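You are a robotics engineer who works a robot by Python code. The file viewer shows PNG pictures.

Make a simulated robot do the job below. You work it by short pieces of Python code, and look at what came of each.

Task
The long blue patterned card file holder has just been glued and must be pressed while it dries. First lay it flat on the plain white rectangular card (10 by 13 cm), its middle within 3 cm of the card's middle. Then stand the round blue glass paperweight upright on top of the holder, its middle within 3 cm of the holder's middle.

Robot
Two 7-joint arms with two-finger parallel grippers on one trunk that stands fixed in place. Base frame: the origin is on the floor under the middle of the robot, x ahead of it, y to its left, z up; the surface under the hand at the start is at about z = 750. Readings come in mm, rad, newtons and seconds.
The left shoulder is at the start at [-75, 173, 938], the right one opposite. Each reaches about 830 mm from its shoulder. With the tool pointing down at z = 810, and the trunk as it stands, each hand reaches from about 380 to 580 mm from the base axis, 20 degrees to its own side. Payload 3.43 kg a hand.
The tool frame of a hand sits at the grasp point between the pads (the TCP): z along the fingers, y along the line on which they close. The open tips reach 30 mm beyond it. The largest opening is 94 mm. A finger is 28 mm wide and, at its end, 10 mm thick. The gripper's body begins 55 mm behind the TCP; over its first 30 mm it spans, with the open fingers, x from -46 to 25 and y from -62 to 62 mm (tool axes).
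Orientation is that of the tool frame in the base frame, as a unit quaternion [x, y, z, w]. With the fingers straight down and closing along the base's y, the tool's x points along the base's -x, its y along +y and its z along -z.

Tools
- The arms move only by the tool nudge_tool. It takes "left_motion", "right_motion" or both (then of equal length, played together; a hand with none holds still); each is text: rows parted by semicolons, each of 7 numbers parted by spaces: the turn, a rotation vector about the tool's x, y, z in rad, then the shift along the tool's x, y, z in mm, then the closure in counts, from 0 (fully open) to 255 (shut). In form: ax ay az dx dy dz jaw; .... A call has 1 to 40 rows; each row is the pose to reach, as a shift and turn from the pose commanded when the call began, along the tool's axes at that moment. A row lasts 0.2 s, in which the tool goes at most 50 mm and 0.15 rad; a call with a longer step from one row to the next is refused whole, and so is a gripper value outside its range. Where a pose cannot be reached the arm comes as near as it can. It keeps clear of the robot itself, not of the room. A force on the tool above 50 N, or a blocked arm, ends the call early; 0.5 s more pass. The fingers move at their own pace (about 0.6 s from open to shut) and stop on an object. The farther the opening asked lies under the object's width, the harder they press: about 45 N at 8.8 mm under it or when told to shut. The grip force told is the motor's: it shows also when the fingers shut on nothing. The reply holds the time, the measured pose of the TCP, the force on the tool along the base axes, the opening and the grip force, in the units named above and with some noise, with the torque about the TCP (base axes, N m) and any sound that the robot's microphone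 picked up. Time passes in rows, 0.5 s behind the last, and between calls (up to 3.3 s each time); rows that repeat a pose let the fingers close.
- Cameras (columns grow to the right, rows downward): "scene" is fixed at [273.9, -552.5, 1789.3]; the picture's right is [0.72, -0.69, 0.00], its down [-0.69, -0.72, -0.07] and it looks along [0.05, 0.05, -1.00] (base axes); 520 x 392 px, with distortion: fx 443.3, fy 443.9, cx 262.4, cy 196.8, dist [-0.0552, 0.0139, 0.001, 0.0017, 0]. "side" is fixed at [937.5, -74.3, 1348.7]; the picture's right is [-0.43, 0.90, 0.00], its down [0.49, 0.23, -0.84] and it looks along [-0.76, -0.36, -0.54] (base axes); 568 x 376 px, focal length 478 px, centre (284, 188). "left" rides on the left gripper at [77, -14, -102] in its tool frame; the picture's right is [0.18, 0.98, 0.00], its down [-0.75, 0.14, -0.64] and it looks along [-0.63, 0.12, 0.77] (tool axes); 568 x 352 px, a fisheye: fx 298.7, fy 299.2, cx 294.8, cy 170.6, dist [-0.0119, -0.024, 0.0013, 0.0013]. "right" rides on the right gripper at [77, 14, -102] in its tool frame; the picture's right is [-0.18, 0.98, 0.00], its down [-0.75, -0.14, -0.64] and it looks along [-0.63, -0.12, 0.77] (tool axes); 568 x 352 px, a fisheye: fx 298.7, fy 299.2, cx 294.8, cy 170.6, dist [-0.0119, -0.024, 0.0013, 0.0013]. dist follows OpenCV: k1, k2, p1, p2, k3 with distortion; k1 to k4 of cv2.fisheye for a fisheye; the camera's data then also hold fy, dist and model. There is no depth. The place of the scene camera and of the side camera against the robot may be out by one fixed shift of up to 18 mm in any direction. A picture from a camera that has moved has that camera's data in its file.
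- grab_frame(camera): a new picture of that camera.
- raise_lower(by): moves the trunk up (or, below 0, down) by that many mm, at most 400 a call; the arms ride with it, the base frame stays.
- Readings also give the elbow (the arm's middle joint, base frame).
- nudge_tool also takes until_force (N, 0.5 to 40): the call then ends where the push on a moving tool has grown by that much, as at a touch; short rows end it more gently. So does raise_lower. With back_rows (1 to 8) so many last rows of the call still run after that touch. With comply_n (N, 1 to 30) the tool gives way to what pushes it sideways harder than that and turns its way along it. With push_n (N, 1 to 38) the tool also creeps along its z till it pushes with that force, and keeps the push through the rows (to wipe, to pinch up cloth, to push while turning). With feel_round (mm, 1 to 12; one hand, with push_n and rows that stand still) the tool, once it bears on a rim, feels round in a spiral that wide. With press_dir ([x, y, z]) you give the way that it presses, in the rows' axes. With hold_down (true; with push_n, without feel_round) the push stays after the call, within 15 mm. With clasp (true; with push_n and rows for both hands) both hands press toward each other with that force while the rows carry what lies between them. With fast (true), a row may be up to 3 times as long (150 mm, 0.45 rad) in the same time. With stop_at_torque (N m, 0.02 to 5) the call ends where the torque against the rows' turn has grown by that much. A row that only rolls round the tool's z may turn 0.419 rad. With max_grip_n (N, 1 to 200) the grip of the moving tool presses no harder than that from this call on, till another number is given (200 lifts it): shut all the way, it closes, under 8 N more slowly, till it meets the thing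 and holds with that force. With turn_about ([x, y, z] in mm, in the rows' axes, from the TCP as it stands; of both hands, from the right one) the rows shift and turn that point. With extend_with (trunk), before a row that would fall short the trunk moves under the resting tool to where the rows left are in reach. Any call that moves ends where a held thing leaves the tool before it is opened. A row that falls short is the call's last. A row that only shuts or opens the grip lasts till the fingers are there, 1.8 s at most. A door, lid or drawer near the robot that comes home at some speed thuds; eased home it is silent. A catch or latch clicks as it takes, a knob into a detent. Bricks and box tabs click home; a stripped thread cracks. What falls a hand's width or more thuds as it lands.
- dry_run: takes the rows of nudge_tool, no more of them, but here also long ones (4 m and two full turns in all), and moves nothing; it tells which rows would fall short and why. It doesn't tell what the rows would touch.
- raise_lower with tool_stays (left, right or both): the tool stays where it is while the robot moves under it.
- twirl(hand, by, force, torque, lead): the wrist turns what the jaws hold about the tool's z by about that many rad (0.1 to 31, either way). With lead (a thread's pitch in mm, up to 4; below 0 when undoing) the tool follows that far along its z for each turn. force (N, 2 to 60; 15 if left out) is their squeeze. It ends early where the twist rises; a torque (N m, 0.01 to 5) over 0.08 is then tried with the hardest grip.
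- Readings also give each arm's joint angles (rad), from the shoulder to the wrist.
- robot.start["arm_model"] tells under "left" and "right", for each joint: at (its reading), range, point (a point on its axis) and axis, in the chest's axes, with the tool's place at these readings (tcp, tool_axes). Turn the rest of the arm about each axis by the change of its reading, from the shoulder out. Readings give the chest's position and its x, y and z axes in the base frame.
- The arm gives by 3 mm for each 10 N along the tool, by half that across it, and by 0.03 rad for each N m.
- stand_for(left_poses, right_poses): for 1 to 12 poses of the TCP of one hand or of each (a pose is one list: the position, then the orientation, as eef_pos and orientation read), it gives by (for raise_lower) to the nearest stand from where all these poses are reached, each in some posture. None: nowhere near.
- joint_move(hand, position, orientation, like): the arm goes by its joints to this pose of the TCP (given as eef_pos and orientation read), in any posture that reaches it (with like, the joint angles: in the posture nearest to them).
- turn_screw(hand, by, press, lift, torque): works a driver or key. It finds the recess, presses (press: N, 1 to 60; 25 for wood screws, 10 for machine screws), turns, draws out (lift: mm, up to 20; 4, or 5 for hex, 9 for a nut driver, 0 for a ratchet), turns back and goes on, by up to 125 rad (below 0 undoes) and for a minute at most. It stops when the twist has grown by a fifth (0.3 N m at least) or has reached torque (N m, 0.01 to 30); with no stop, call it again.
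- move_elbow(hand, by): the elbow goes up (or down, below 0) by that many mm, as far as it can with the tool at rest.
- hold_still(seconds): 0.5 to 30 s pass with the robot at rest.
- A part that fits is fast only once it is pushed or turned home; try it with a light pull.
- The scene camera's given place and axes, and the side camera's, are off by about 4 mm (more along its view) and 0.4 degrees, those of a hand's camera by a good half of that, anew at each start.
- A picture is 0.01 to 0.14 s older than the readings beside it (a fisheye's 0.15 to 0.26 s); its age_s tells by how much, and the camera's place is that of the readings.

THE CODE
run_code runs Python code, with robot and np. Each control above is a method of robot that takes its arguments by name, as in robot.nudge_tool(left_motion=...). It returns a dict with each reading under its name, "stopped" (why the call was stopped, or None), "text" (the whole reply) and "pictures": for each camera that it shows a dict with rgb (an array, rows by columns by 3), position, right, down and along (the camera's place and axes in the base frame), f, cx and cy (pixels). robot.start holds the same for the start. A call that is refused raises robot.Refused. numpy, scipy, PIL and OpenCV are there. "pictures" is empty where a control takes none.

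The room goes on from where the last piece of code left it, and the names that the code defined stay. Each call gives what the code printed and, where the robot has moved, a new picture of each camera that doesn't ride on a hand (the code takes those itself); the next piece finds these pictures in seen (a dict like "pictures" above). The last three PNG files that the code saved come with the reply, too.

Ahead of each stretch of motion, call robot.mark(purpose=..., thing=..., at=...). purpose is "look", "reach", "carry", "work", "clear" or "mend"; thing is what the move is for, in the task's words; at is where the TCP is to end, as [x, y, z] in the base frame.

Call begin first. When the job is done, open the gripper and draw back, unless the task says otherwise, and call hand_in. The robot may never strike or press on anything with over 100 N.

Request:
begin()

```text
The code runs in /workdir/runs/start0.
t: 0.0
left_eef_pos: [292.9, -54.6, 1026.2]
left_orientation: [0.001, 1.0, 0.0, -0.001]
left_wrist_force: [-0.4, -0.3, 0.3]
left_ft_torque: [0.02, 0.01, -0.01]
left_finger_gap: 93.8
left_grasp_force: 0.0
left_joint angles: [-0.796, 0.398, 0.044, 1.389, -0.384, 1.501, 0.862]
left_elbow: [88.3, 164.7, 1220.5]
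right_eef_pos: [238.5, -357.4, 1052.8]
right_orientation: [0.001, 1.0, 0.0, 0.0]
right_wrist_force: [0.0, -0.6, -0.4]
right_ft_torque: [-0.03, 0.04, -0.02]
right_finger_gap: 93.8
right_grasp_force: 0.1
right_joint angles: [0.295, -0.206, 0.089, 1.595, -0.281, 1.499, -0.253]
right_elbow: [-50.2, -273.5, 1244.4]
trunk travel left (down, up): [-216.0, 120.0]
chest position: [-104.0, 0.4, 943.3]
chest axes: [[0.9841, 0.0002, -0.1778], [-0.0002, 1.0, 0.0], [0.1778, 0.0, 0.9841]]
at 0 s; pictures: scene, side
```

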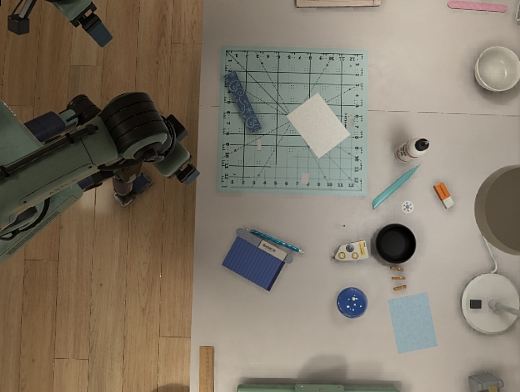

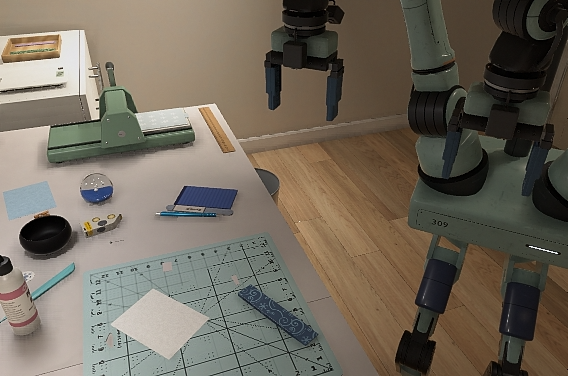

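```python
import cv2, json
from PIL import Image
print(robot.start.keys())
P=robot.start['pictures']
for k,v in P.items():
    print(k,{a:(b if a!='rgb' else b.shape) for a,b in v.items()})
def save(img,name,box=None,s=3):
    if box is not None:
        x0,y0,x1,y1=box; img=img[y0:y1,x0:x1]
    Image.fromarray(cv2.resize(img,None,fx=s,fy=s,interpolation=cv2.INTER_CUBIC)).save(name)
save(P['scene']['rgb'],'a.png',s=3)
save(P['side']['rgb'],'b.png',s=3)
print(robot.start['arm_model'])
```

```text
dict_keys(['stopped', 'text', 't', 'left_eef_pos', 'left_orientation', 'left_wrist_force', 'left_ft_torque', 'left_finger_gap', 'left_grasp_force', 'left_joint angles', 'left_elbow', 'right_eef_pos', 'right_orientation', 'right_wrist_force', 'right_ft_torque', 'right_finger_gap', 'right_grasp_force', 'right_joint angles', 'right_elbow', 'trunk travel left (down, up)', 'chest position', 'chest axes', 'pictures', 'arm_model'])
scene {'position': array([ 273.9, -552.5, 1789.3]), 'right': array([ 0.7229, -0.691 ,  0.    ]), 'down': array([-0.6895, -0.7213, -0.0658]), 'along': array([ 0.0454,  0.0475, -0.9978]), 'f': 443.3, 'cx': 262.4, 'cy': 196.8, 'fy': 443.9, 'dist': array([-0.0552,  0.0139,  0.001 ,  0.0017,  0.    ]), 'model': 'radial', 'age_s': 0.097, 'rgb': (392, 520, 3)}
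right {'position': array([ 163.8, -343.7, 1155.1]), 'right': array([0.1846, 0.9829, 0.0011]), 'down': array([ 0.753 , -0.1421,  0.6424]), 'along': array([ 0.6316, -0.1177, -0.7663]), 'f': 298.7, 'cx': 294.8, 'cy': 170.6, 'fy': 299.2, 'dist': array([-0.0119, -0.024 ,  0.0013,  0.0013]), 'model': 'fisheye', 'age_s': 0.207, 'rgb': (352, 568, 3)}
left {'position': array([ 214.2,  -68.8, 1128.5]), 'right': array([-1.860e-01,  9.825e-01, -4.000e-04]), 'down': array([0.7532, 0.1429, 0.642 ]), 'along': array([ 0.6309,  0.119 , -0.7667]), 'f': 298.7, 'cx': 294.8, 'cy': 170.6, 'fy': 299.2, 'dist': array([-0.0119, -0.024 ,  0.0013,  0.0013]), 'model': 'fisheye', 'age_s': 0.196, 'rgb': (352, 568, 3)}
side {'position': array([ 937.5,  -74.3, 1348.7]), 'right': array([-0.4295,  0.903 ,  0.    ]), 'down': array([ 0.4863,  0.2313, -0.8426]), 'along': array([-0.7609, -0.3619, -0.5385]), 'f': 478.1, 'cx': 284.0, 'cy': 188.0, 'age_s': 0.075, 'rgb': (376, 568, 3)}
{'left': {'at': [-0.79587, 0.39881, 0.04398, 1.38876, -0.38415, 1.50168, 0.86167], 'range': [[-2.25147, 2.25147], [-1.46608, 2.05949], [-2.56563, 2.56563], [0.03491, 2.56563], [-2.86234, 2.86234], [-2.00713, 2.00713], [-3.00197, 3.00197]], 'point': [[30.0, 119.2, -148.5], [30.0, 173.4, 0.0], [56.3, 178.8, 92.9], [139.3, 163.6, 305.2], [207.0, 98.5, 344.1], [338.9, -54.7, 353.8], [351.3, -54.7, 284.9]], 'axis': [[0.0, 0.3429, 0.9394], [0.7144, 0.6573, -0.2399], [-0.2717, -0.0554, -0.9608], [0.7421, 0.6236, -0.2458], [-0.6518, 0.7569, -0.0478], [0.7466, 0.6515, 0.1349], [-0.178, 0.0002, 0.9841]], 'slides': [False, False, False, False, False, False, False], 'tcp': [375.3, -54.7, 152.1], 'tool_axes': [[-0.9841, -0.0003, -0.178], [-0.0003, 1.0, -0.0003], [0.178, -0.0002, -0.9841]]}, 'right': {'at': [0.29479, -0.20665, 0.08866, 1.59453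, -0.281, 1.49941, -0.25325], 'range': [[-2.25147, 2.25147], [-1.46608, 2.05949], [-2.56563, 2.56563], [0.03491, 2.56563], [-2.86234, 2.86234], [-2.00713, 2.00713], [-3.00197, 3.00197]], 'point': [[30.0, -119.2, -148.5], [30.0, -173.4, 0.0], [11.0, -200.5, 90.9], [0.7, -272.7, 307.4], [86.3, -306.6, 350.5], [281.2, -357.2, 371.1], [293.6, -357.2, 302.2]], 'axis': [[0.0, 0.3429, -0.9394], [0.2905, 0.8989, 0.3281], [-0.1963, -0.2796, 0.9398], [0.2064, 0.9252, 0.3184], [0.963, -0.2497, 0.1016], [0.2464, 0.9682, 0.0445], [0.1779, 0.0, -0.9841]], 'slides': [False, False, False, False, False, False, False], 'tcp': [317.6, -357.2, 169.4], 'tool_axes': [[-0.9841, -0.0002, -0.1779], [-0.0001, 1.0, 0.0], [0.1779, 0.0, -0.9841]]}}
at 0 s; pictures: a.png, b.png
```

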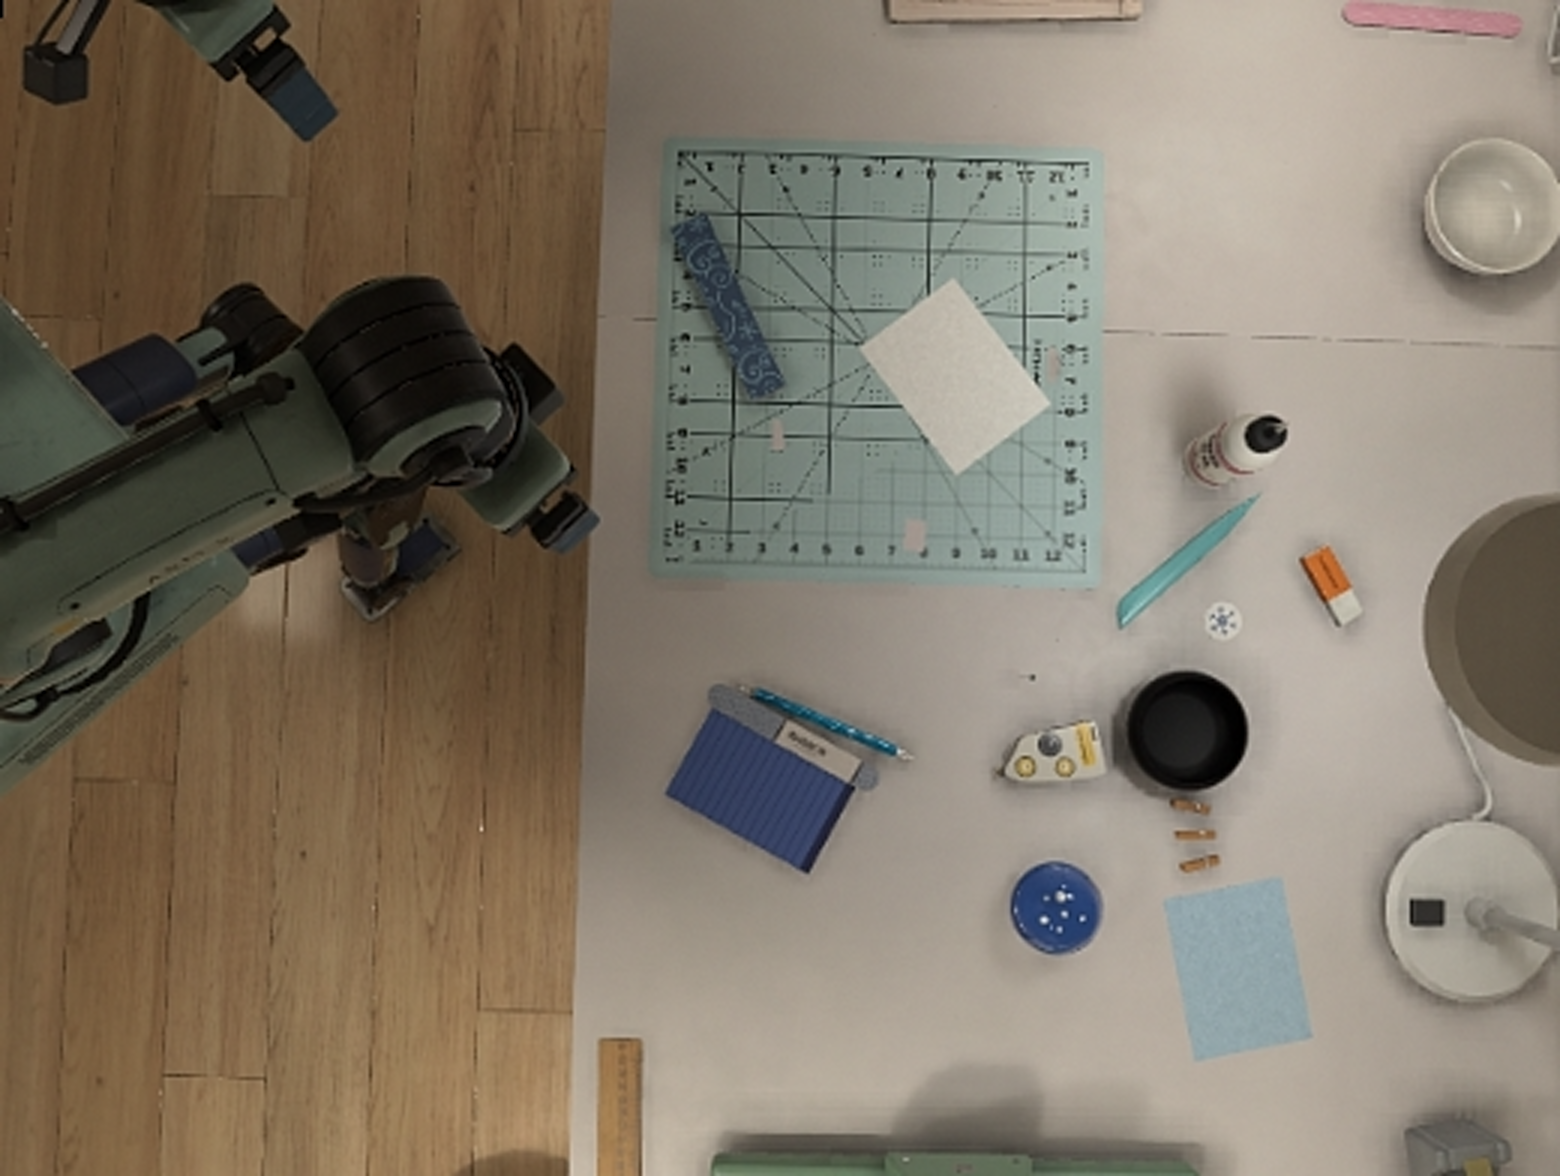

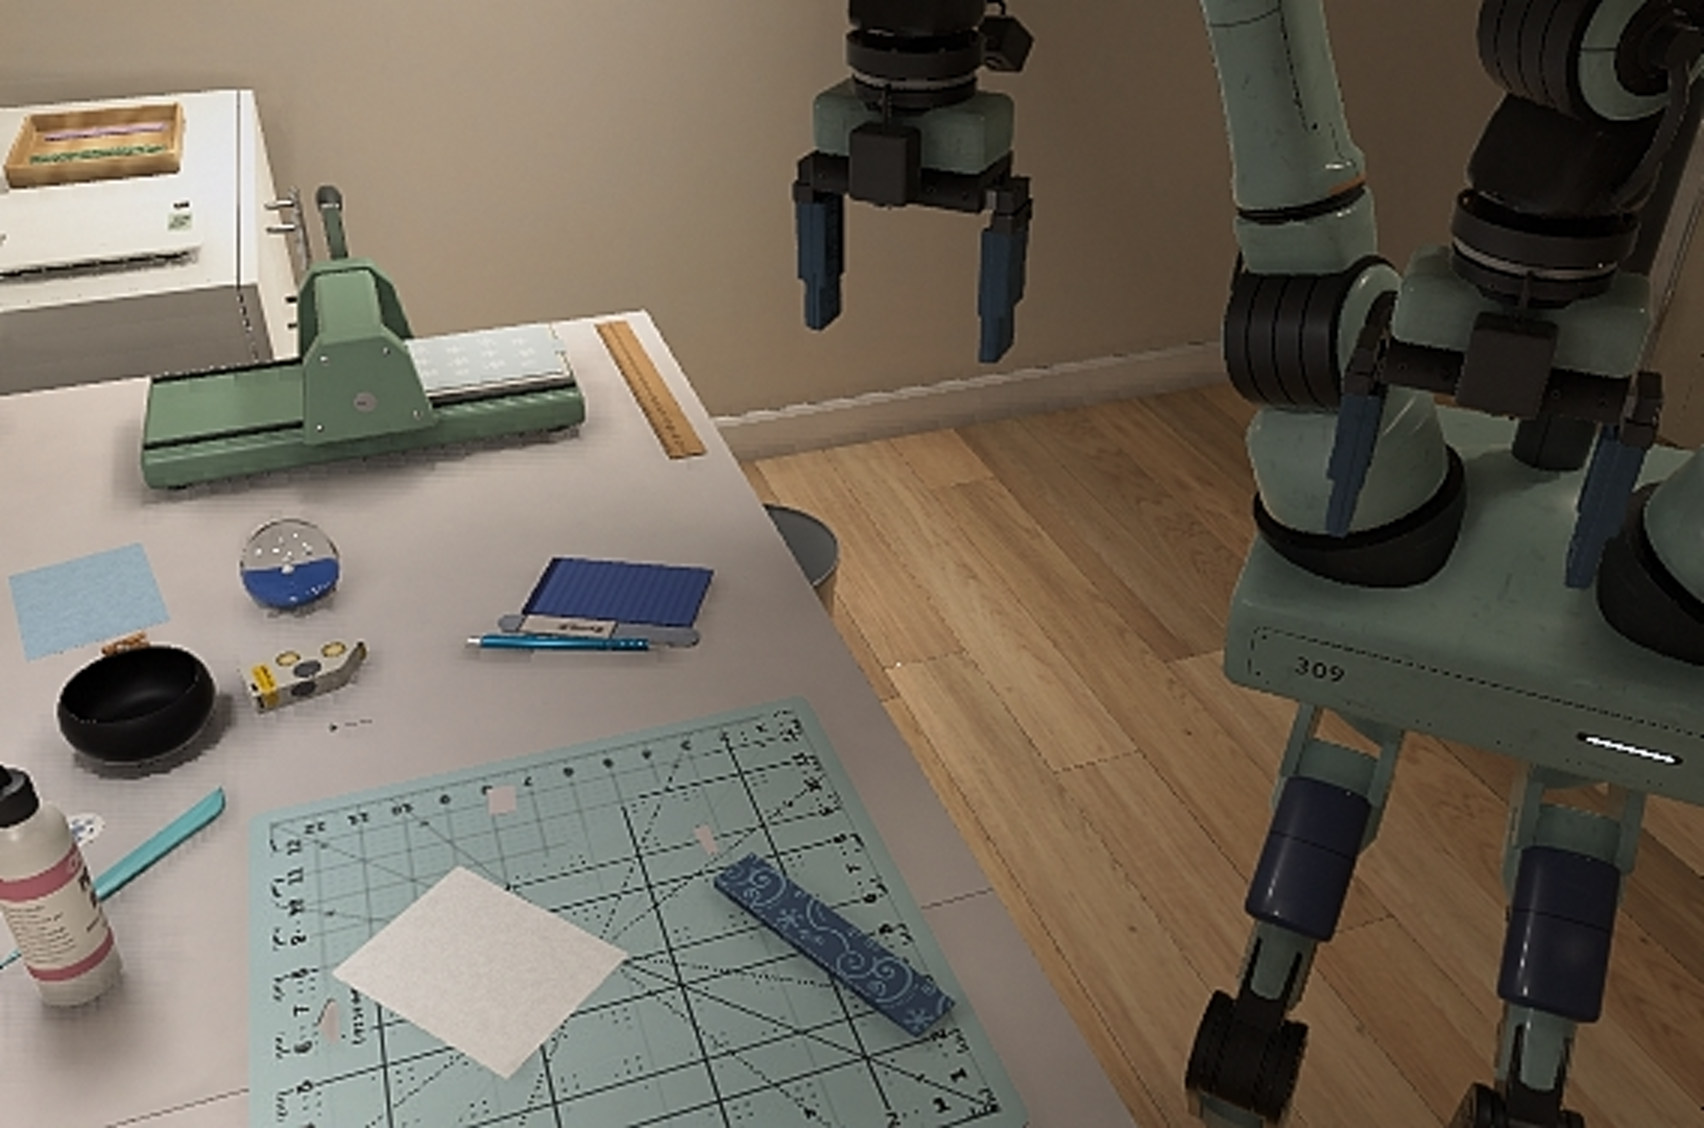

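```python
save(np.vstack([P['left']['rgb'],P['right']['rgb']]),'a.png',s=2.5)
def crop(img,box,s):
    x0,y0,x1,y1=box
    return cv2.resize(img[y0:y1,x0:x1],None,fx=s,fy=s,interpolation=cv2.INTER_CUBIC)
Image.fromarray(np.hstack([crop(P['side']['rgb'],(70,160,130,220),12),crop(P['scene']['rgb'],(322,272,382,332),12)])).save('b.png')
Image.fromarray(np.hstack([crop(P['side']['rgb'],(230,270,330,370),8),crop(P['scene']['rgb'],(200,55,300,155),8)])).save('c.png')
```

```text
at 0 s; pictures: a.png, b.png, c.png
```

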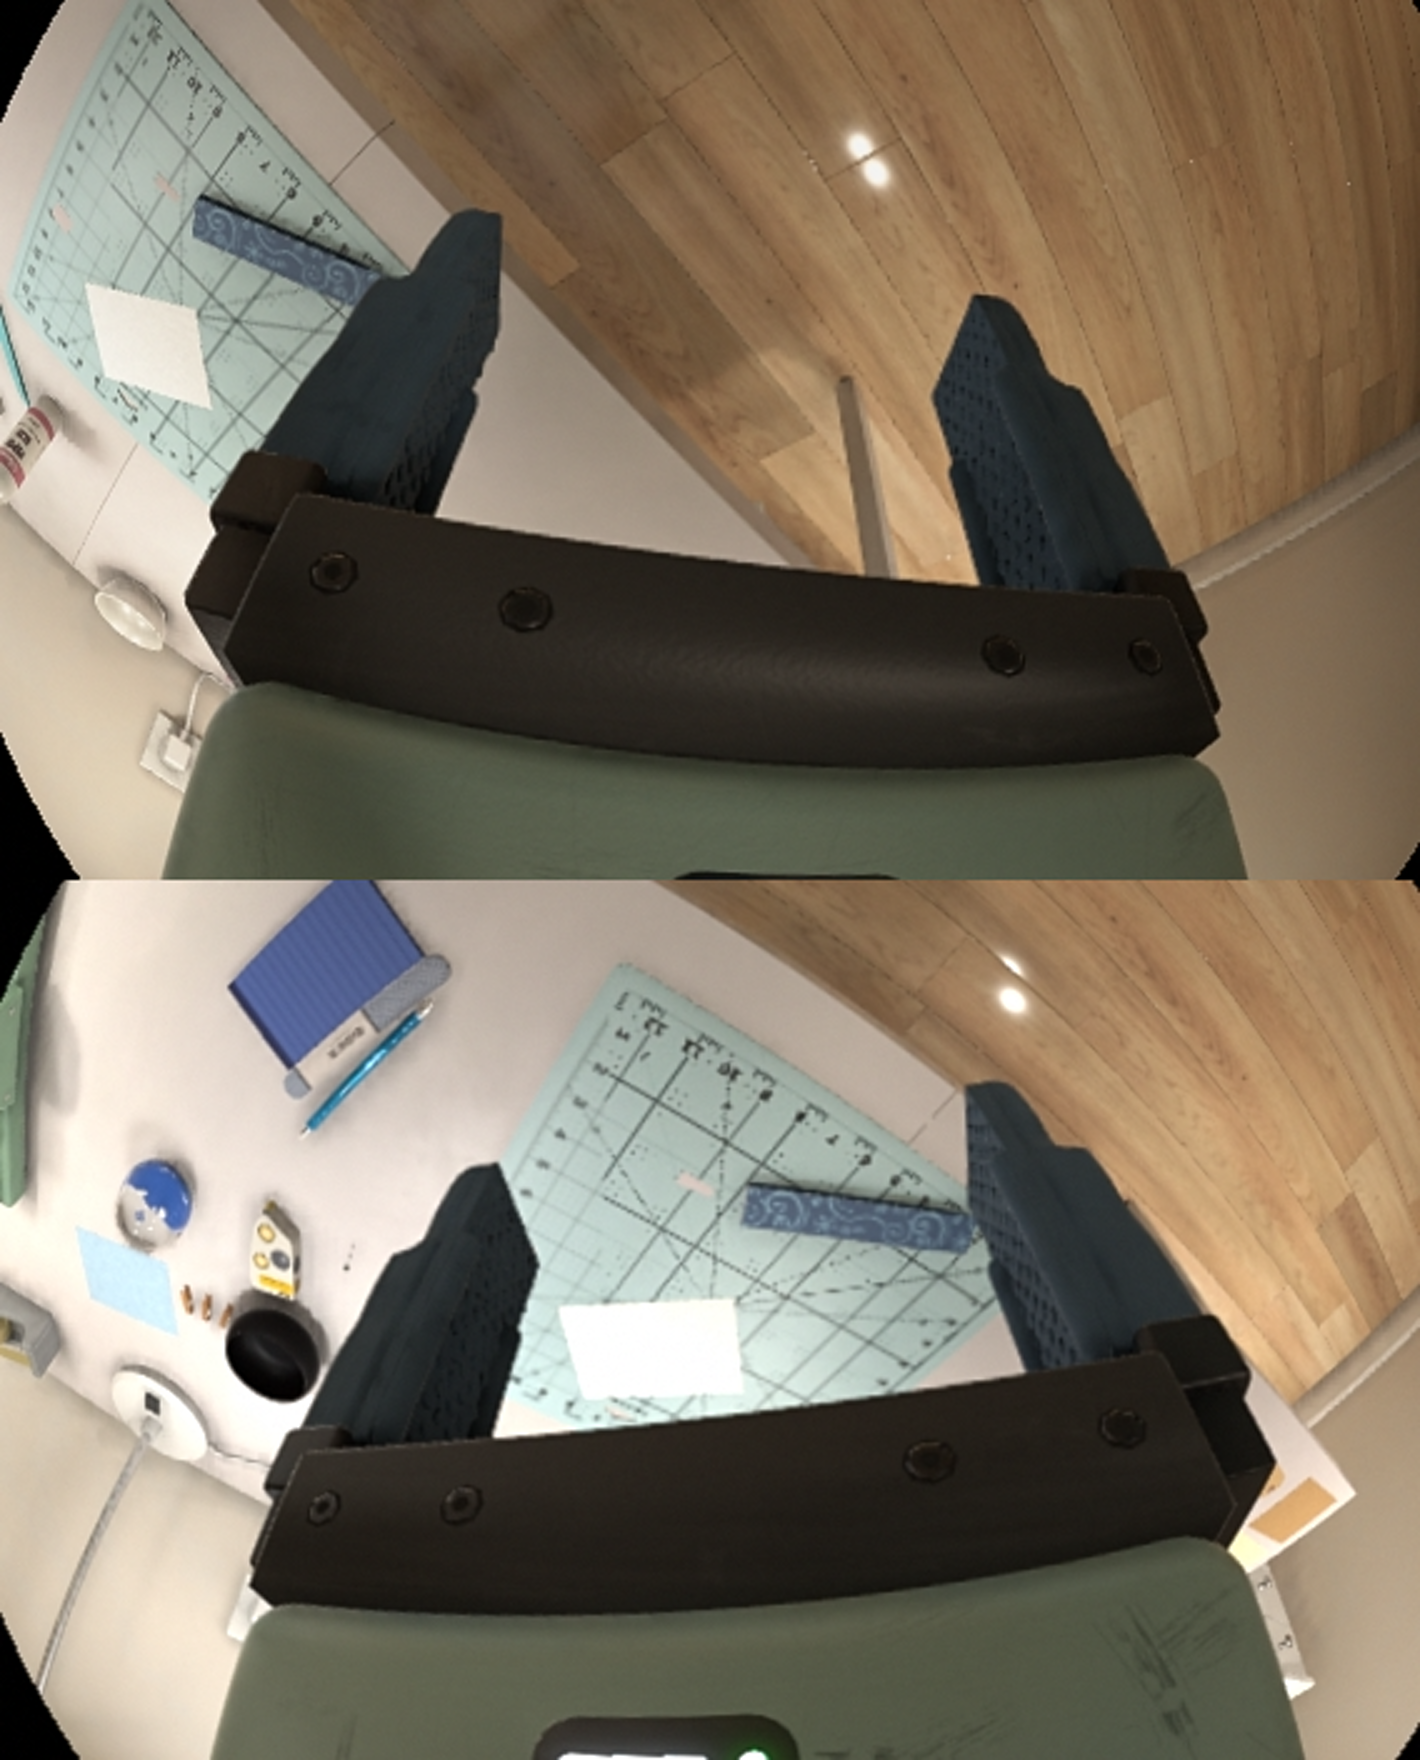

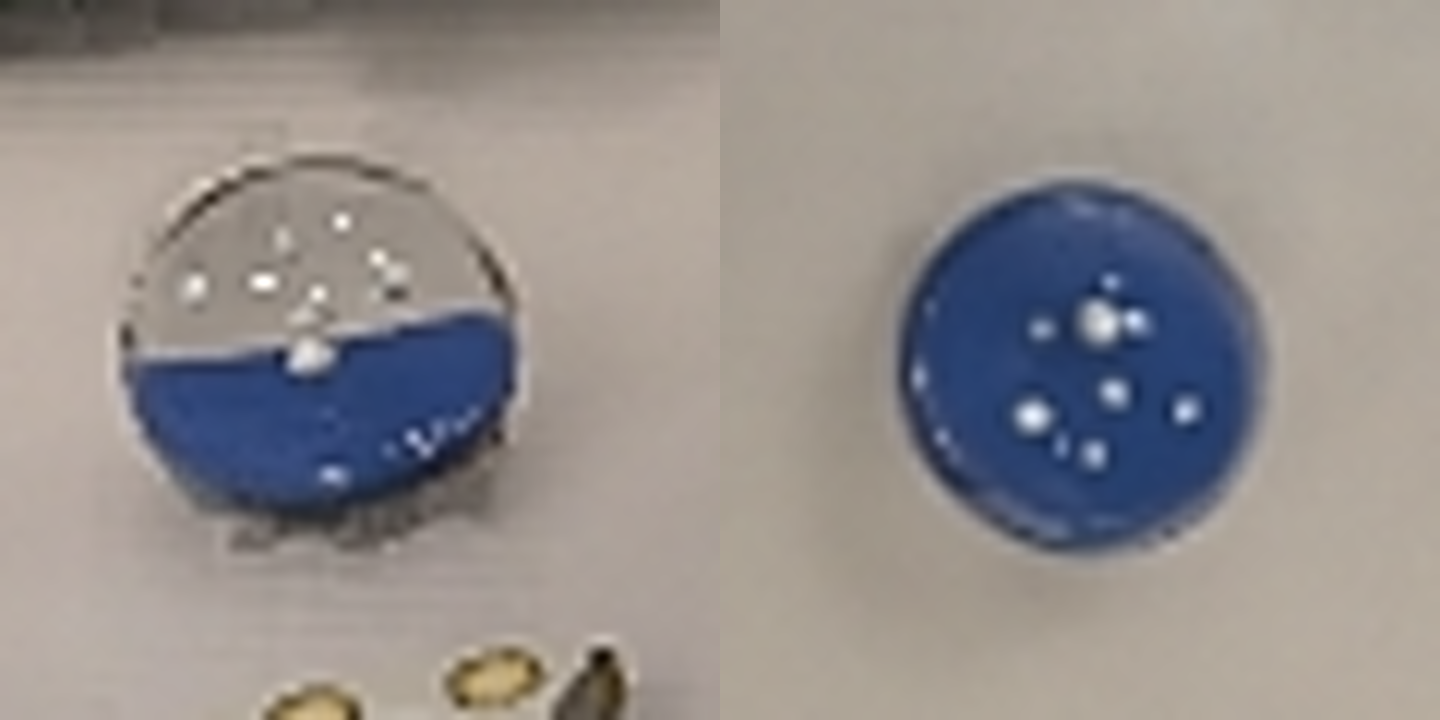

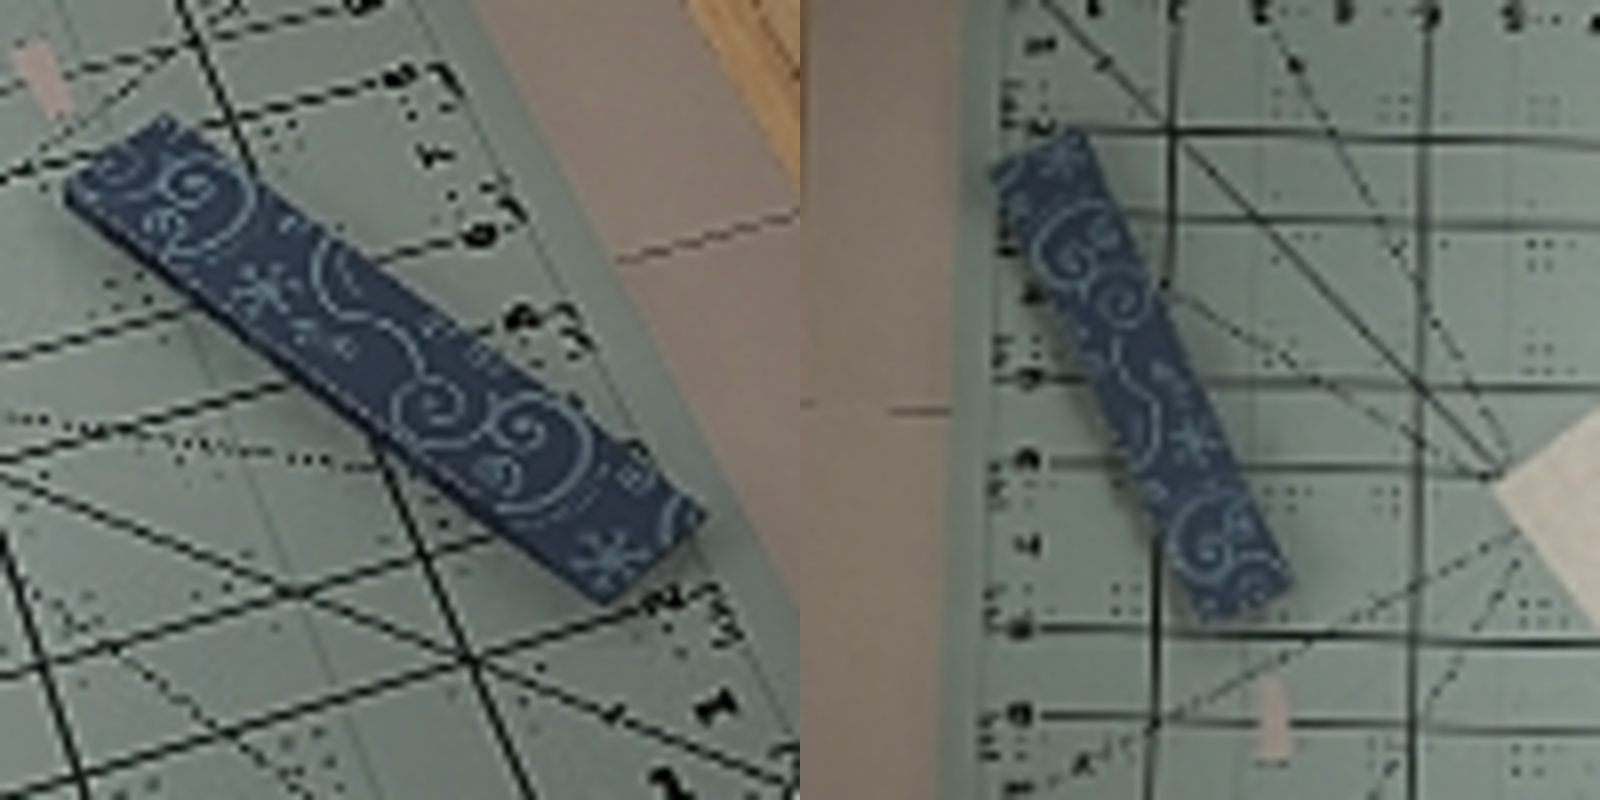

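```python
from scipy.spatial.transform import Rotation as Rot
from scipy.optimize import least_squares
def K(c): return np.array([[c['f'],0,c['cx']],[0,c.get('fy',c['f']),c['cy']],[0,0,1.]])
def RM(c): return np.array([c['right'],c['down'],c['along']])
def ray(c,uv):
    uv=np.array(uv,float).reshape(1,1,2)
    m=c.get('model')
    if m=='fisheye': n=cv2.fisheye.undistortPoints(uv,K(c),np.array(c['dist'],float)).ravel()
    elif m=='radial': n=cv2.undistortPoints(uv,K(c),np.array(c['dist'],float)).ravel()
    else: n=(uv.ravel()-[c['cx'],c['cy']])/c['f']
    d=RM(c).T@np.array([n[0],n[1],1]); return np.array(c['position'],float),d/np.linalg.norm(d)
def proj(c,X):
    X=np.array(X,float).reshape(-1,3)
    q=(X-c['position'])@RM(c).T
    m=c.get('model')
    if m=='fisheye': uv=cv2.fisheye.projectPoints(q.reshape(-1,1,3),np.zeros(3),np.zeros(3),K(c),np.array(c['dist'],float))[0]
    elif m=='radial': uv=cv2.projectPoints(q.reshape(-1,1,3),np.zeros(3),np.zeros(3),K(c),np.array(c['dist'],float))[0]
    else: uv=q[:,:2]/q[:,2:]*c['f']+[c['cx'],c['cy']]
    return uv.reshape(-1,2)
def onz(c,uv,z):
    o,d=ray(c,uv); return o+d*(z-o[2])/d[2]
def tri(obs):
    A=np.zeros((3,3));b=np.zeros(3);rs=[]
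    for c,uv in obs:
        o,d=ray(c,uv);M=np.eye(3)-np.outer(d,d);A+=M;b+=M@o;rs.append((o,M))
    X=np.linalg.solve(A,b)
    return X,[round(float(np.linalg.norm(M@(X-o))),1) for o,M in rs]
np.set_printoptions(precision=1,suppress=True)
def px(x,y,s,x0=0,y0=0): return ((x+.5)/s-.5+x0,(y+.5)/s-.5+y0)
# card corners
sc=[px(952,278,3),px(1051,404,3),px(957,475,3),px(860,347,3)]
sd=[px(508,1079,3),px(332,973,3),px(460,865,3),px(627,957,3)]
rt=[px(745,1393-880,2.5),px(582,1399-880,2.5),px(559,1306-880,2.5),px(735,1298-880,2.5)]
lf=[px(211,409,2.5),px(103,370,2.5),px(86,283,2.5),px(195,307,2.5)]
for i in range(4):
    print('card',i,onz(P['scene'],sc[i],752),onz(P['side'],sd[i],752),onz(P['right'],rt[i],752),onz(P['left'],lf[i],752))
    print('   ',tri([(P['scene'],sc[i]),(P['side'],sd[i])]),tri([(P['right'],rt[i]),(P['left'],lf[i])]))
hs=[px(989-800,168,8,200,55),px(1082-800,124,8,200,55),px(1298-800,585,8,200,55),px(1207-800,626,8,200,55)]
hd=[px(707,513,8,230,270),px(603,598,8,230,270),px(66,184,8,230,270),px(166,114,8,230,270)]
for i in range(4):
    print('holder',i,onz(P['scene'],hs[i],758),onz(P['side'],hd[i],758),tri([(P['scene'],hs[i]),(P['side'],hd[i])]))
print(tri([(P['scene'],px(1083-720,367,12,322,272)),(P['side'],px(320,340,12,70,160))]))
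Image.fromarray(np.vstack([crop(P['right']['rgb'],(200,100,420,220),7),crop(P['left']['rgb'],(0,60,220,180),7)])).save('a.png')
```

```text
card 0 [ 588.2 -412.5  752. ] [ 594.4 -426.6  752. ] [ 583.1 -416.2  752. ] [ 583.  -421.9  752. ]
    (array([ 592.1, -418.5,  755.5]), [7.4, 7.4]) (array([ 575.5, -414.9,  759.4]), [0.1, 0.1])
card 1 [ 573.9 -539.4  752. ] [ 579.8 -552.9  752. ] [ 567.2 -546.3  752. ] [ 562.  -547.9  752. ]
    (array([ 577.9, -544.4,  755.2]), [6.8, 6.8]) (array([ 559.4, -542.8,  757.3]), [1.7, 1.7])
card 2 [ 480.5 -528.6  752. ] [ 485.4 -542.6  752. ] [ 471.1 -531.4  752. ] [ 474.9 -535.6  752. ]
    (array([ 484.3, -533.9,  755.6]), [6.9, 6.9]) (array([ 471. , -530.7,  754.8]), [1.6, 1.6])
card 3 [ 496.3 -402.2  752. ] [ 502.6 -416.6  752. ] [ 487.4 -405.9  752. ] [ 486.5 -410.1  752. ]
    (array([ 500.3, -408.7,  755. ]), [7.6, 7.6]) (array([ 482.6, -405. ,  757.7]), [0.2, 0.2])
holder 0 [ 453.3 -229.2  758. ] [ 459.7 -243.1  758. ] (array([ 456.5, -236.6,  760.1]), [7.5, 7.5])
holder 1 [ 482.6 -238.6  758. ] [ 487.1 -253.4  758. ] (array([ 485.4, -246.3,  762. ]), [7.4, 7.4])
holder 2 [ 432.6 -384.4  758. ] [ 436.5 -400.   758. ] (array([ 436.1, -391.4,  763. ]), [7.5, 7.5])
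holder 3 [ 404.8 -374.7  758. ] [ 408.7 -390.9  758. ] (array([ 408.5, -382.1,  763.1]), [7.8, 7.8])
(array([ 307.5, -822.5,  779.9]), [9.2, 9.2])
at 0 s; pictures: a.png
```

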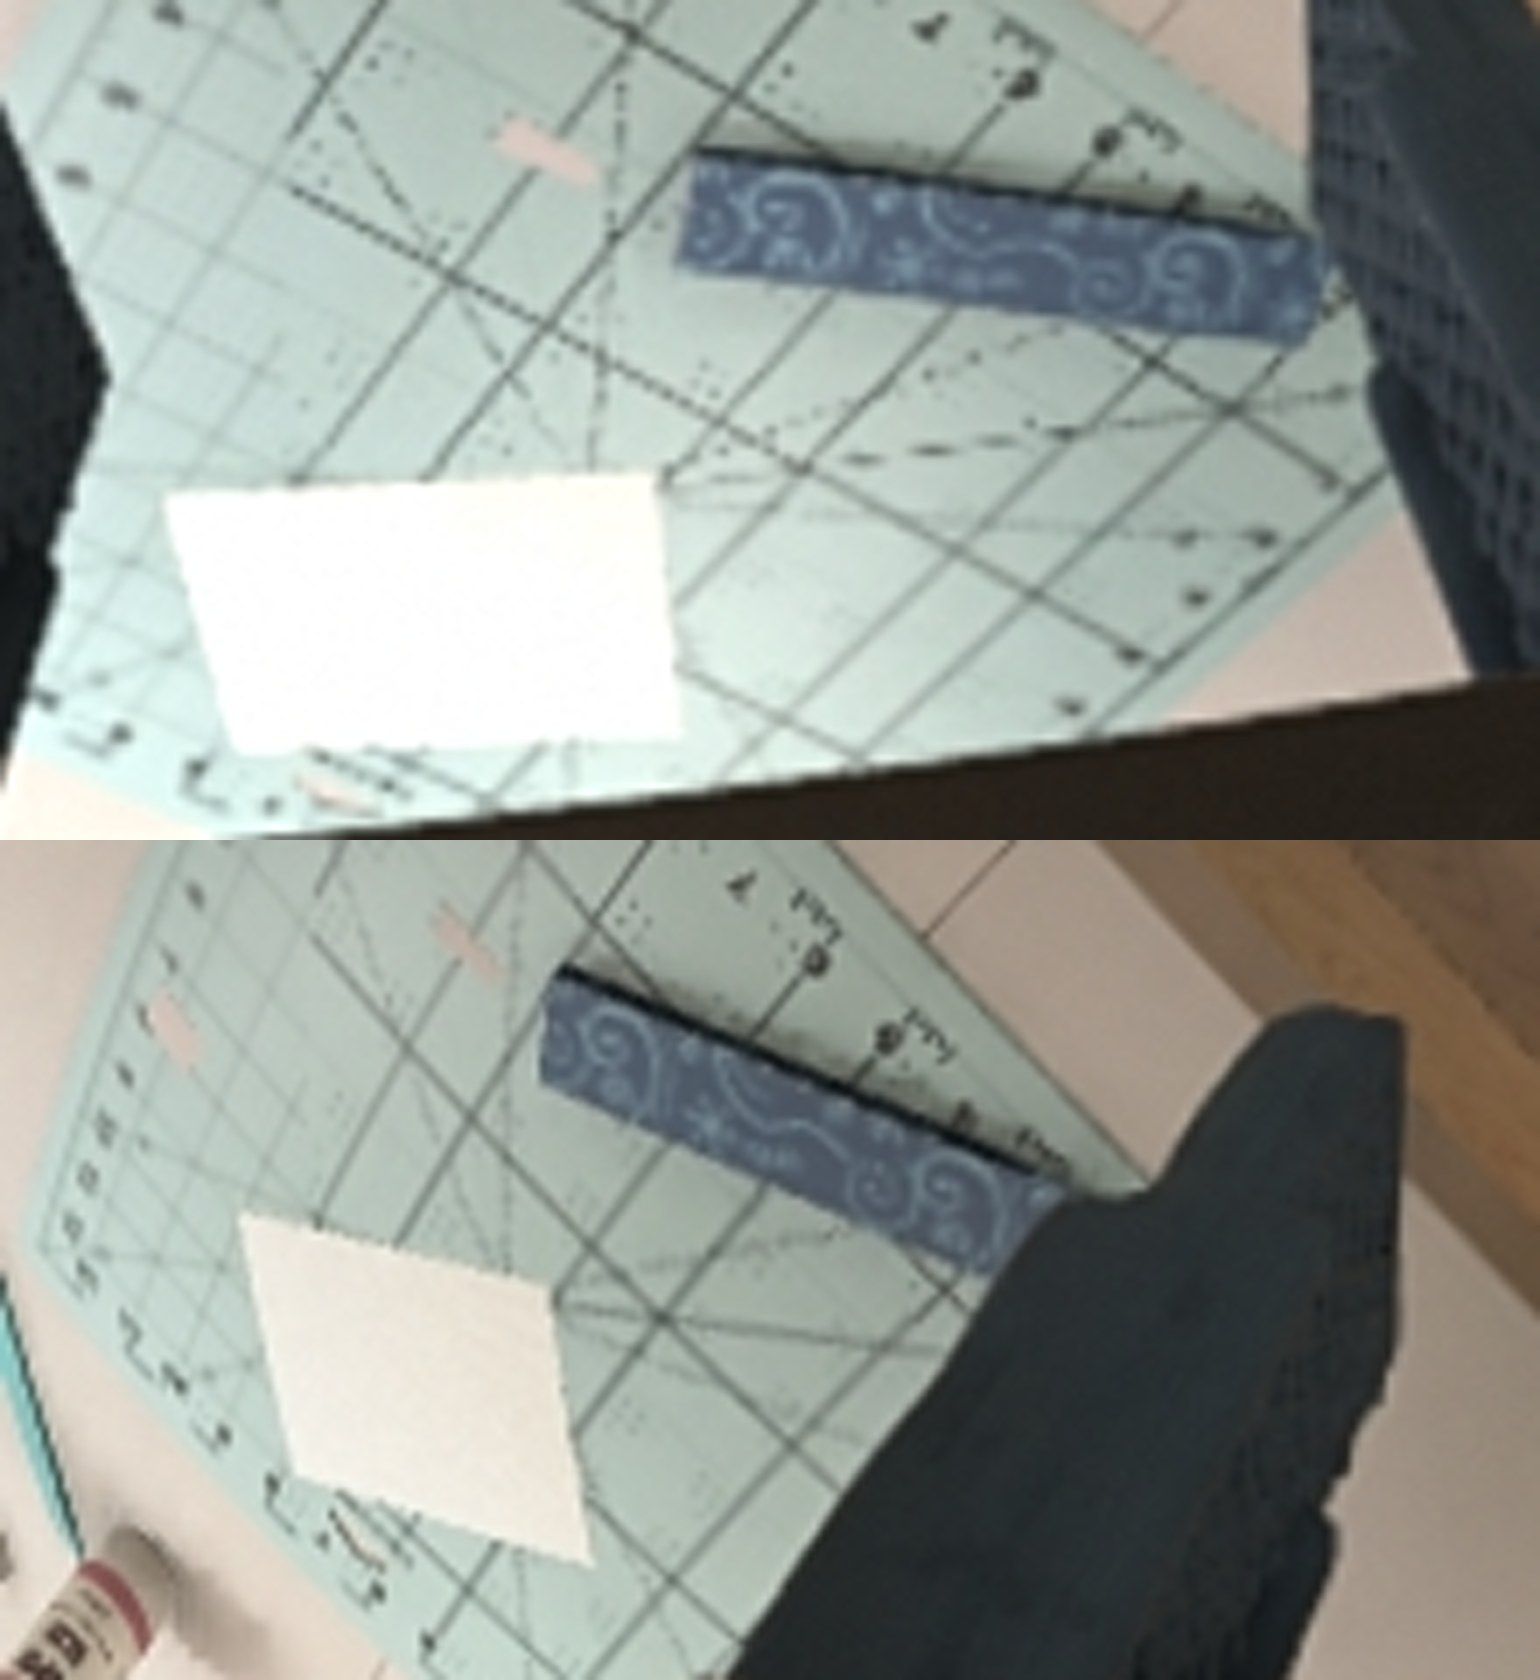

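```python
def Rtool(yaw_deg,tilt_deg=0,tilt_az_deg=None):
    # yaw 0: fingers down, closing along base y; tilt: fingers lean out toward azimuth
    R0=np.array([[-1,0,0],[0,1,0],[0,0,-1.]])
    R=Rot.from_euler('z',yaw_deg,degrees=True).as_matrix()@R0
    az=np.radians(yaw_deg if tilt_az_deg is None else tilt_az_deg)
    ax=np.array([np.sin(az),-np.cos(az),0])
    return Rot.from_rotvec(ax*np.radians(tilt_deg)).as_matrix()@R
def pose(p,R): return [float(x) for x in p]+[float(x) for x in Rot.from_matrix(R).as_quat()]
print(Rtool(-60,40)[:,2]*100)
for name,p,yaw,az in [('holder',[437,-308,785],-108,-20),('holder2',[437,-308,785],72,-20),('card',[525,-473,785],-97,-27),('card2',[525,-473,785],83,-27),('card3',[525,-473,795],-27,-27),('pw',[300,-822,785],-60,-60)]:
    for t in [0,15,30,45,60]:
        try:
            r=robot.stand_for(right_poses=[pose(p,Rtool(yaw,t,az))]); print(name,t,r['text'])
        except Exception as e: print(name,t,e)
```

```text
[ 32.1 -55.7 -76.6]
holder 0 by: 100.0
holder 15 by: 0.0
holder 30 by: 0.0
holder 45 by: 0.0
holder 60 by: 0.0
holder2 0 by: 100.0
holder2 15 by: 0.0
holder2 30 by: 0.0
holder2 45 by: 0.0
holder2 60 by: 0.0
card 0 by: None
card 15 by: 100.0
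card 30 by: 100.0
card 45 by: 100.0
card 60 by: 0.0
card2 0 by: None
card2 15 by: 100.0
card2 30 by: 100.0
card2 45 by: 100.0
card2 60 by: 0.0
card3 0 by: None
card3 15 by: 100.0
card3 30 by: 100.0
card3 45 by: 100.0
card3 60 by: 0.0
pw 0 by: None
pw 15 by: None
pw 30 by: None
pw 45 by: None
pw 60 by: 0.0
at 0 s; pictures: scene, side
```

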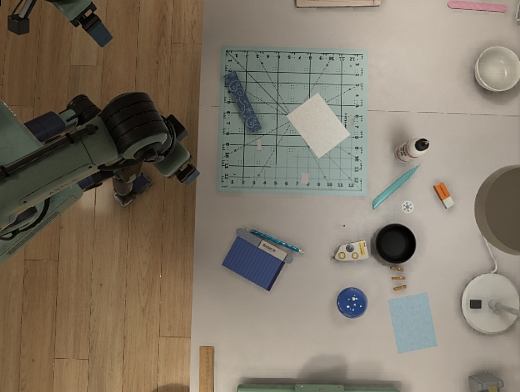

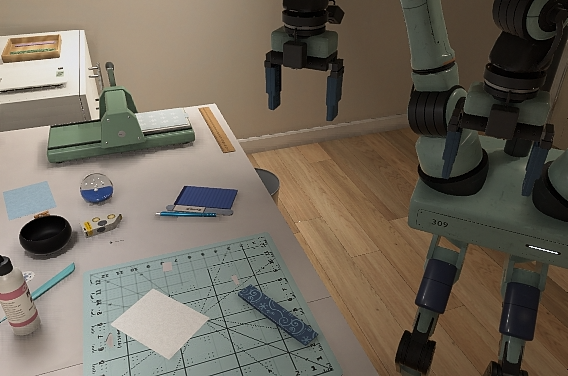

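```python
AM=robot.start['arm_model']['right']
q0=np.array(AM['at']);rng=np.array(AM['range']);pts=np.array(AM['point']);axs=np.array(AM['axis']);axs/=np.linalg.norm(axs,axis=1)[:,None]
def fk(q,chest=None,allp=False):
    cp,ca=chest if chest is not None else (np.array(robot.start['chest position']),np.array(robot.start['chest axes']))
    R=ca.T.copy();t=cp.copy();J=[]
    for i in range(7):
        J.append(R@pts[i]+t)
        Ri=Rot.from_rotvec(axs[i]*(q[i]-q0[i])).as_matrix()
        t=t+R@(pts[i]-Ri@pts[i]);R=R@Ri
    p=R@np.array(AM['tcp'])+t;Rt=R@np.array(AM['tool_axes']).T
    return (p,Rt,np.array(J)) if allp else (p,Rt)
print(fk(q0,allp=True))
def ik(p,R,qi=None,chest=None):
    qi=q0 if qi is None else np.array(qi)
    def f(q):
        a,b=fk(q,chest)
        return np.r_[a-p,Rot.from_matrix(b@R.T).as_rotvec()*300,(q-qi)*0.5]
    s=least_squares(f,np.clip(qi,rng[:,0]+.03,rng[:,1]-.03),bounds=(rng[:,0]+.02,rng[:,1]-.02))
    return s.x,np.linalg.norm(s.fun[:6])
np.set_printoptions(precision=2,suppress=True)
for name,p,yaw,az in [('holder',[437,-308,785],-18,-20),('holder2',[437,-308,785],72,-20),('holder3',[437,-308,785],-108,-20),('card',[525,-473,785],-97,-27),('card2',[525,-473,785],83,-27),('card3',[525,-473,795],-27,-27),('pw',[300,-822,785],-60,-60)]:
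    for t in [0,15,30,45,50,55,60,70]:
        q,e=ik(np.array(p),Rtool(yaw,t,az));print(name,t,q,round(e,1))
```

```text
(array([ 238.7, -356.7, 1053.5]), array([[-1., -0.,  0.],
       [-0.,  1.,  0.],
       [-0.,  0., -1.]]), array([[-100.9, -118.8,  791.8],
       [ -74.4, -173. ,  938. ],
       [ -77. , -200.1, 1030.8],
       [ -48.6, -272.3, 1245.7],
       [  43.3, -306.2, 1272.9],
       [ 238.8, -356.7, 1258.5],
       [ 238.7, -356.7, 1188.5]]))
holder 0 [ 0.14  0.59 -0.02  1.33 -0.36  1.01  0.28] 0.0
holder 15 [ 0.06  0.46 -0.11  1.63 -0.51  0.61  0.45] 0.0
holder 30 [-0.44  0.49 -0.76  1.86 -0.22  0.13  0.3 ] 0.0
holder 45 [-0.26  0.43 -0.5   2.04  0.48 -0.35 -0.47] 0.0
holder 50 [-0.08  0.41 -0.3   2.09  0.43 -0.52 -0.49] 0.0
holder 55 [ 0.01  0.43 -0.2   2.13  0.36 -0.67 -0.44] 0.0
holder 60 [ 0.07  0.45 -0.13  2.16  0.29 -0.81 -0.4 ] 0.0
holder 70 [ 0.16  0.53 -0.06  2.19  0.18 -1.09 -0.35] 0.0
holder2 0 [ 0.32  0.6   0.26  1.33 -0.54  1.05 -1.17] 0.0
holder2 15 [ 0.31  0.47  0.22  1.63 -0.74  0.68 -0.96] 0.0
holder2 30 [ 0.21  0.39  0.08  1.86 -1.32  0.37 -0.36] 0.0
holder2 45 [ 0.66  0.45  0.6   2.04 -2.27  0.62  0.42] 0.0
holder2 50 [ 0.72  0.48  0.66  2.09 -2.45  0.72  0.55] 0.0
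holder2 55 [ 0.73  0.51  0.66  2.13 -2.61  0.82  0.66] 0.0
holder2 60 [ 0.7   0.53  0.61  2.16 -2.74  0.92  0.77] 0.0
holder2 70 [ 0.58  0.57  0.49  2.18 -2.84  1.14  0.89] 16.5
holder3 0 [-0.07  0.61 -0.37  1.33 -0.11  0.98  1.7 ] 0.0
holder3 15 [-0.32  0.53 -0.65  1.63 -0.02  0.55  1.65] 0.0
holder3 30 [-0.57  0.56 -0.95  1.86  0.57  0.15  1.14] 0.0
holder3 45 [ 0.15  0.38 -0.01  2.04  0.73 -0.46  0.72] 0.0
holder3 50 [ 0.24  0.4   0.09  2.09  0.56 -0.59  0.85] 0.0
holder3 55 [ 0.31  0.42  0.16  2.13  0.44 -0.72  0.94] 0.0
holder3 60 [ 0.36  0.46  0.2   2.16  0.34 -0.86  1.  ] 0.0
holder3 70 [ 0.46  0.55  0.29  2.19  0.19 -1.12  1.04] 0.0
card 0 [ 0.36  1.08 -0.13  0.23 -0.13  1.46  1.24] 39.8
card 15 [ 0.34  0.96 -0.13  0.49 -0.15  1.13  1.27] 0.0
card 30 [ 0.17  0.73 -0.41  1.08  0.06  0.53  1.19] 0.0
card 45 [ 0.1   0.67 -0.48  1.37  0.54  0.06  0.73] 0.0
card 50 [ 0.25  0.63 -0.23  1.44  0.64 -0.12  0.51] 0.0
card 55 [ 0.42  0.62  0.02  1.49  0.5  -0.29  0.53] 0.0
card 60 [ 0.52  0.63  0.15  1.54  0.35 -0.43  0.61] 0.0
card 70 [ 0.63  0.69  0.29  1.59  0.13 -0.68  0.71] 0.0
card2 0 [ 0.38  1.08  0.05  0.23 -0.3   1.46 -1.88] 39.8
card2 15 [ 0.42  0.96  0.2   0.49 -0.47  1.15 -1.8 ] 0.0
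card2 30 [ 0.52  0.72  0.27  1.08 -0.72  0.61 -1.5 ] 0.0
card2 45 [ 0.31  0.63 -0.14  1.37 -1.18  0.13 -0.85] 0.0
card2 50 [ 0.65  0.65  0.39  1.44 -2.04  0.33 -0.24] 0.0
card2 55 [ 0.79  0.69  0.59  1.49 -2.36  0.45 -0.05] 0.0
card2 60 [ 0.86  0.73  0.67  1.54 -2.6   0.54  0.12] 0.0
card2 70 [ 1.16  1.12  1.3   1.58 -2.84  0.8  -0.29] 8.1
card3 0 [ 0.37  1.06 -0.02  0.23 -0.23  1.47  0.03] 40.5
card3 15 [ 0.37  0.95  0.01  0.47 -0.29  1.16  0.08] 0.0
card3 30 [ 0.32  0.69 -0.11  1.08 -0.31  0.56  0.19] 0.0
card3 45 [ 0.14  0.64 -0.4   1.37 -0.09  0.07  0.09] 0.0
card3 50 [ 0.13  0.63 -0.41  1.44  0.07 -0.07 -0.06] 0.0
card3 55 [ 0.18  0.62 -0.33  1.5   0.15 -0.22 -0.18] 0.0
card3 60 [ 0.26  0.62 -0.22  1.54  0.15 -0.37 -0.24] 0.0
card3 70 [ 0.37  0.65 -0.08  1.6   0.08 -0.65 -0.25] 0.0
pw 0 [ 0.98  1.01 -0.25  0.23  0.21  1.33 -0.03] 104.9
pw 15 [ 1.    1.01 -0.04  0.23  0.01  1.13 -0.  ] 61.4
pw 30 [ 1.02  1.04  0.09  0.23 -0.12  0.93  0.02] 19.9
pw 45 [ 1.01  0.84 -0.01  0.73 -0.04  0.39  0.02] 0.0
pw 50 [ 1.    0.8  -0.03  0.87 -0.02  0.21  0.01] 0.0
pw 55 [ 0.76  0.83 -0.56  0.96 -1.63 -0.21  1.97] 0.0
pw 60 [ 0.99  0.77 -0.04  1.04 -0.02 -0.1   0.02] 0.0
pw 70 [ 0.98  0.79 -0.06  1.12 -0.01 -0.38  0.02] 0.0
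at 0 s; pictures: none, as the robot has not moved
```

```python
cur_p=np.array(robot.start['right_eef_pos'],float);cur_R=Rot.from_quat(robot.start['right_orientation']).as_matrix()
def rows(lst,p0=None,R0=None):
    p0=cur_p if p0 is None else p0;R0=cur_R if R0 is None else R0
    out=[]
    for p,R,j in lst:
        a=Rot.from_matrix(R0.T@R).as_rotvec();d=R0.T@(np.array(p,float)-p0)
        out.append(' '.join(f'{x:.4f}' for x in a)+' '+' '.join(f'{x:.2f}' for x in d)+f' {int(round(j))}')
    return '; '.join(out)
for name,p,yaw,az,ts in [('holder2',[437,-308,785],72,-18,[0,10,15]),('holder3',[437,-308,785],-108,-18,[0]),('card2',[525,-473,785],83,-27,[0,10,15,20,25,30]),('card3',[525,-473,785],-27,-27,[10,15,20,25,30,45]),('pw',[300,-822,785],-60,-60,[30,35,40,45,50,55])]:
    for t in ts:
        r=robot.dry_run(right_motion=rows([(p,Rtool(yaw,t,az),0)]))
        print(name,t,r['text'])
```

```text
holder2 0 every row is in reach
holder2 10 every row is in reach
holder2 15 every row is in reach
holder3 0 every row is in reach
card2 0 right hand would fall short: row 1 (row 1: the arm is stretched; short by 70.0 mm and 0.244 rad; no clear posture reaches the last pose from here; it does with the tool turned by [-0.07, -0.524, 0.0] rad about the base axes; with extend_with the robot looks for a place from which the rows are in reach)
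card2 10 right hand would fall short: row 1 (row 1: the arm is stretched; short by 19.0 mm and 0.07 rad; the last pose is in reach with the trunk moved by 50.0 mm; with extend_with the robot looks for a place from which the rows are in reach)
card2 15 every row is in reach
card2 20 every row is in reach
card2 25 every row is in reach
card2 30 every row is in reach
card3 10 right hand would fall short: row 1 (row 1: the arm is stretched; short by 19.0 mm and 0.017 rad; the last pose is in reach with the trunk moved by 50.0 mm; with extend_with the robot looks for a place from which the rows are in reach)
card3 15 every row is in reach
card3 20 every row is in reach
card3 25 every row is in reach
card3 30 every row is in reach
card3 45 every row is in reach
pw 30 right hand would fall short: row 1 (row 1: the arm is stretched; short by 36.0 mm and 0.07 rad; no clear posture reaches the last pose from here; it does with the tool turned by [-0.454, -0.262, 0.0] rad about the base axes; with extend_with the robot looks for a place from which the rows are in reach)
pw 35 right hand would fall short: row 1 (row 1: the arm is stretched; short by 11.0 mm and 0.017 rad; the last pose is in reach with the trunk moved by 100.0 mm; with extend_with the robot looks for a place from which the rows are in reach)
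pw 40 every row is in reach
pw 45 every row is in reach
pw 50 every row is in reach
pw 55 every row is in reach
at 0 s; pictures: scene, side
```

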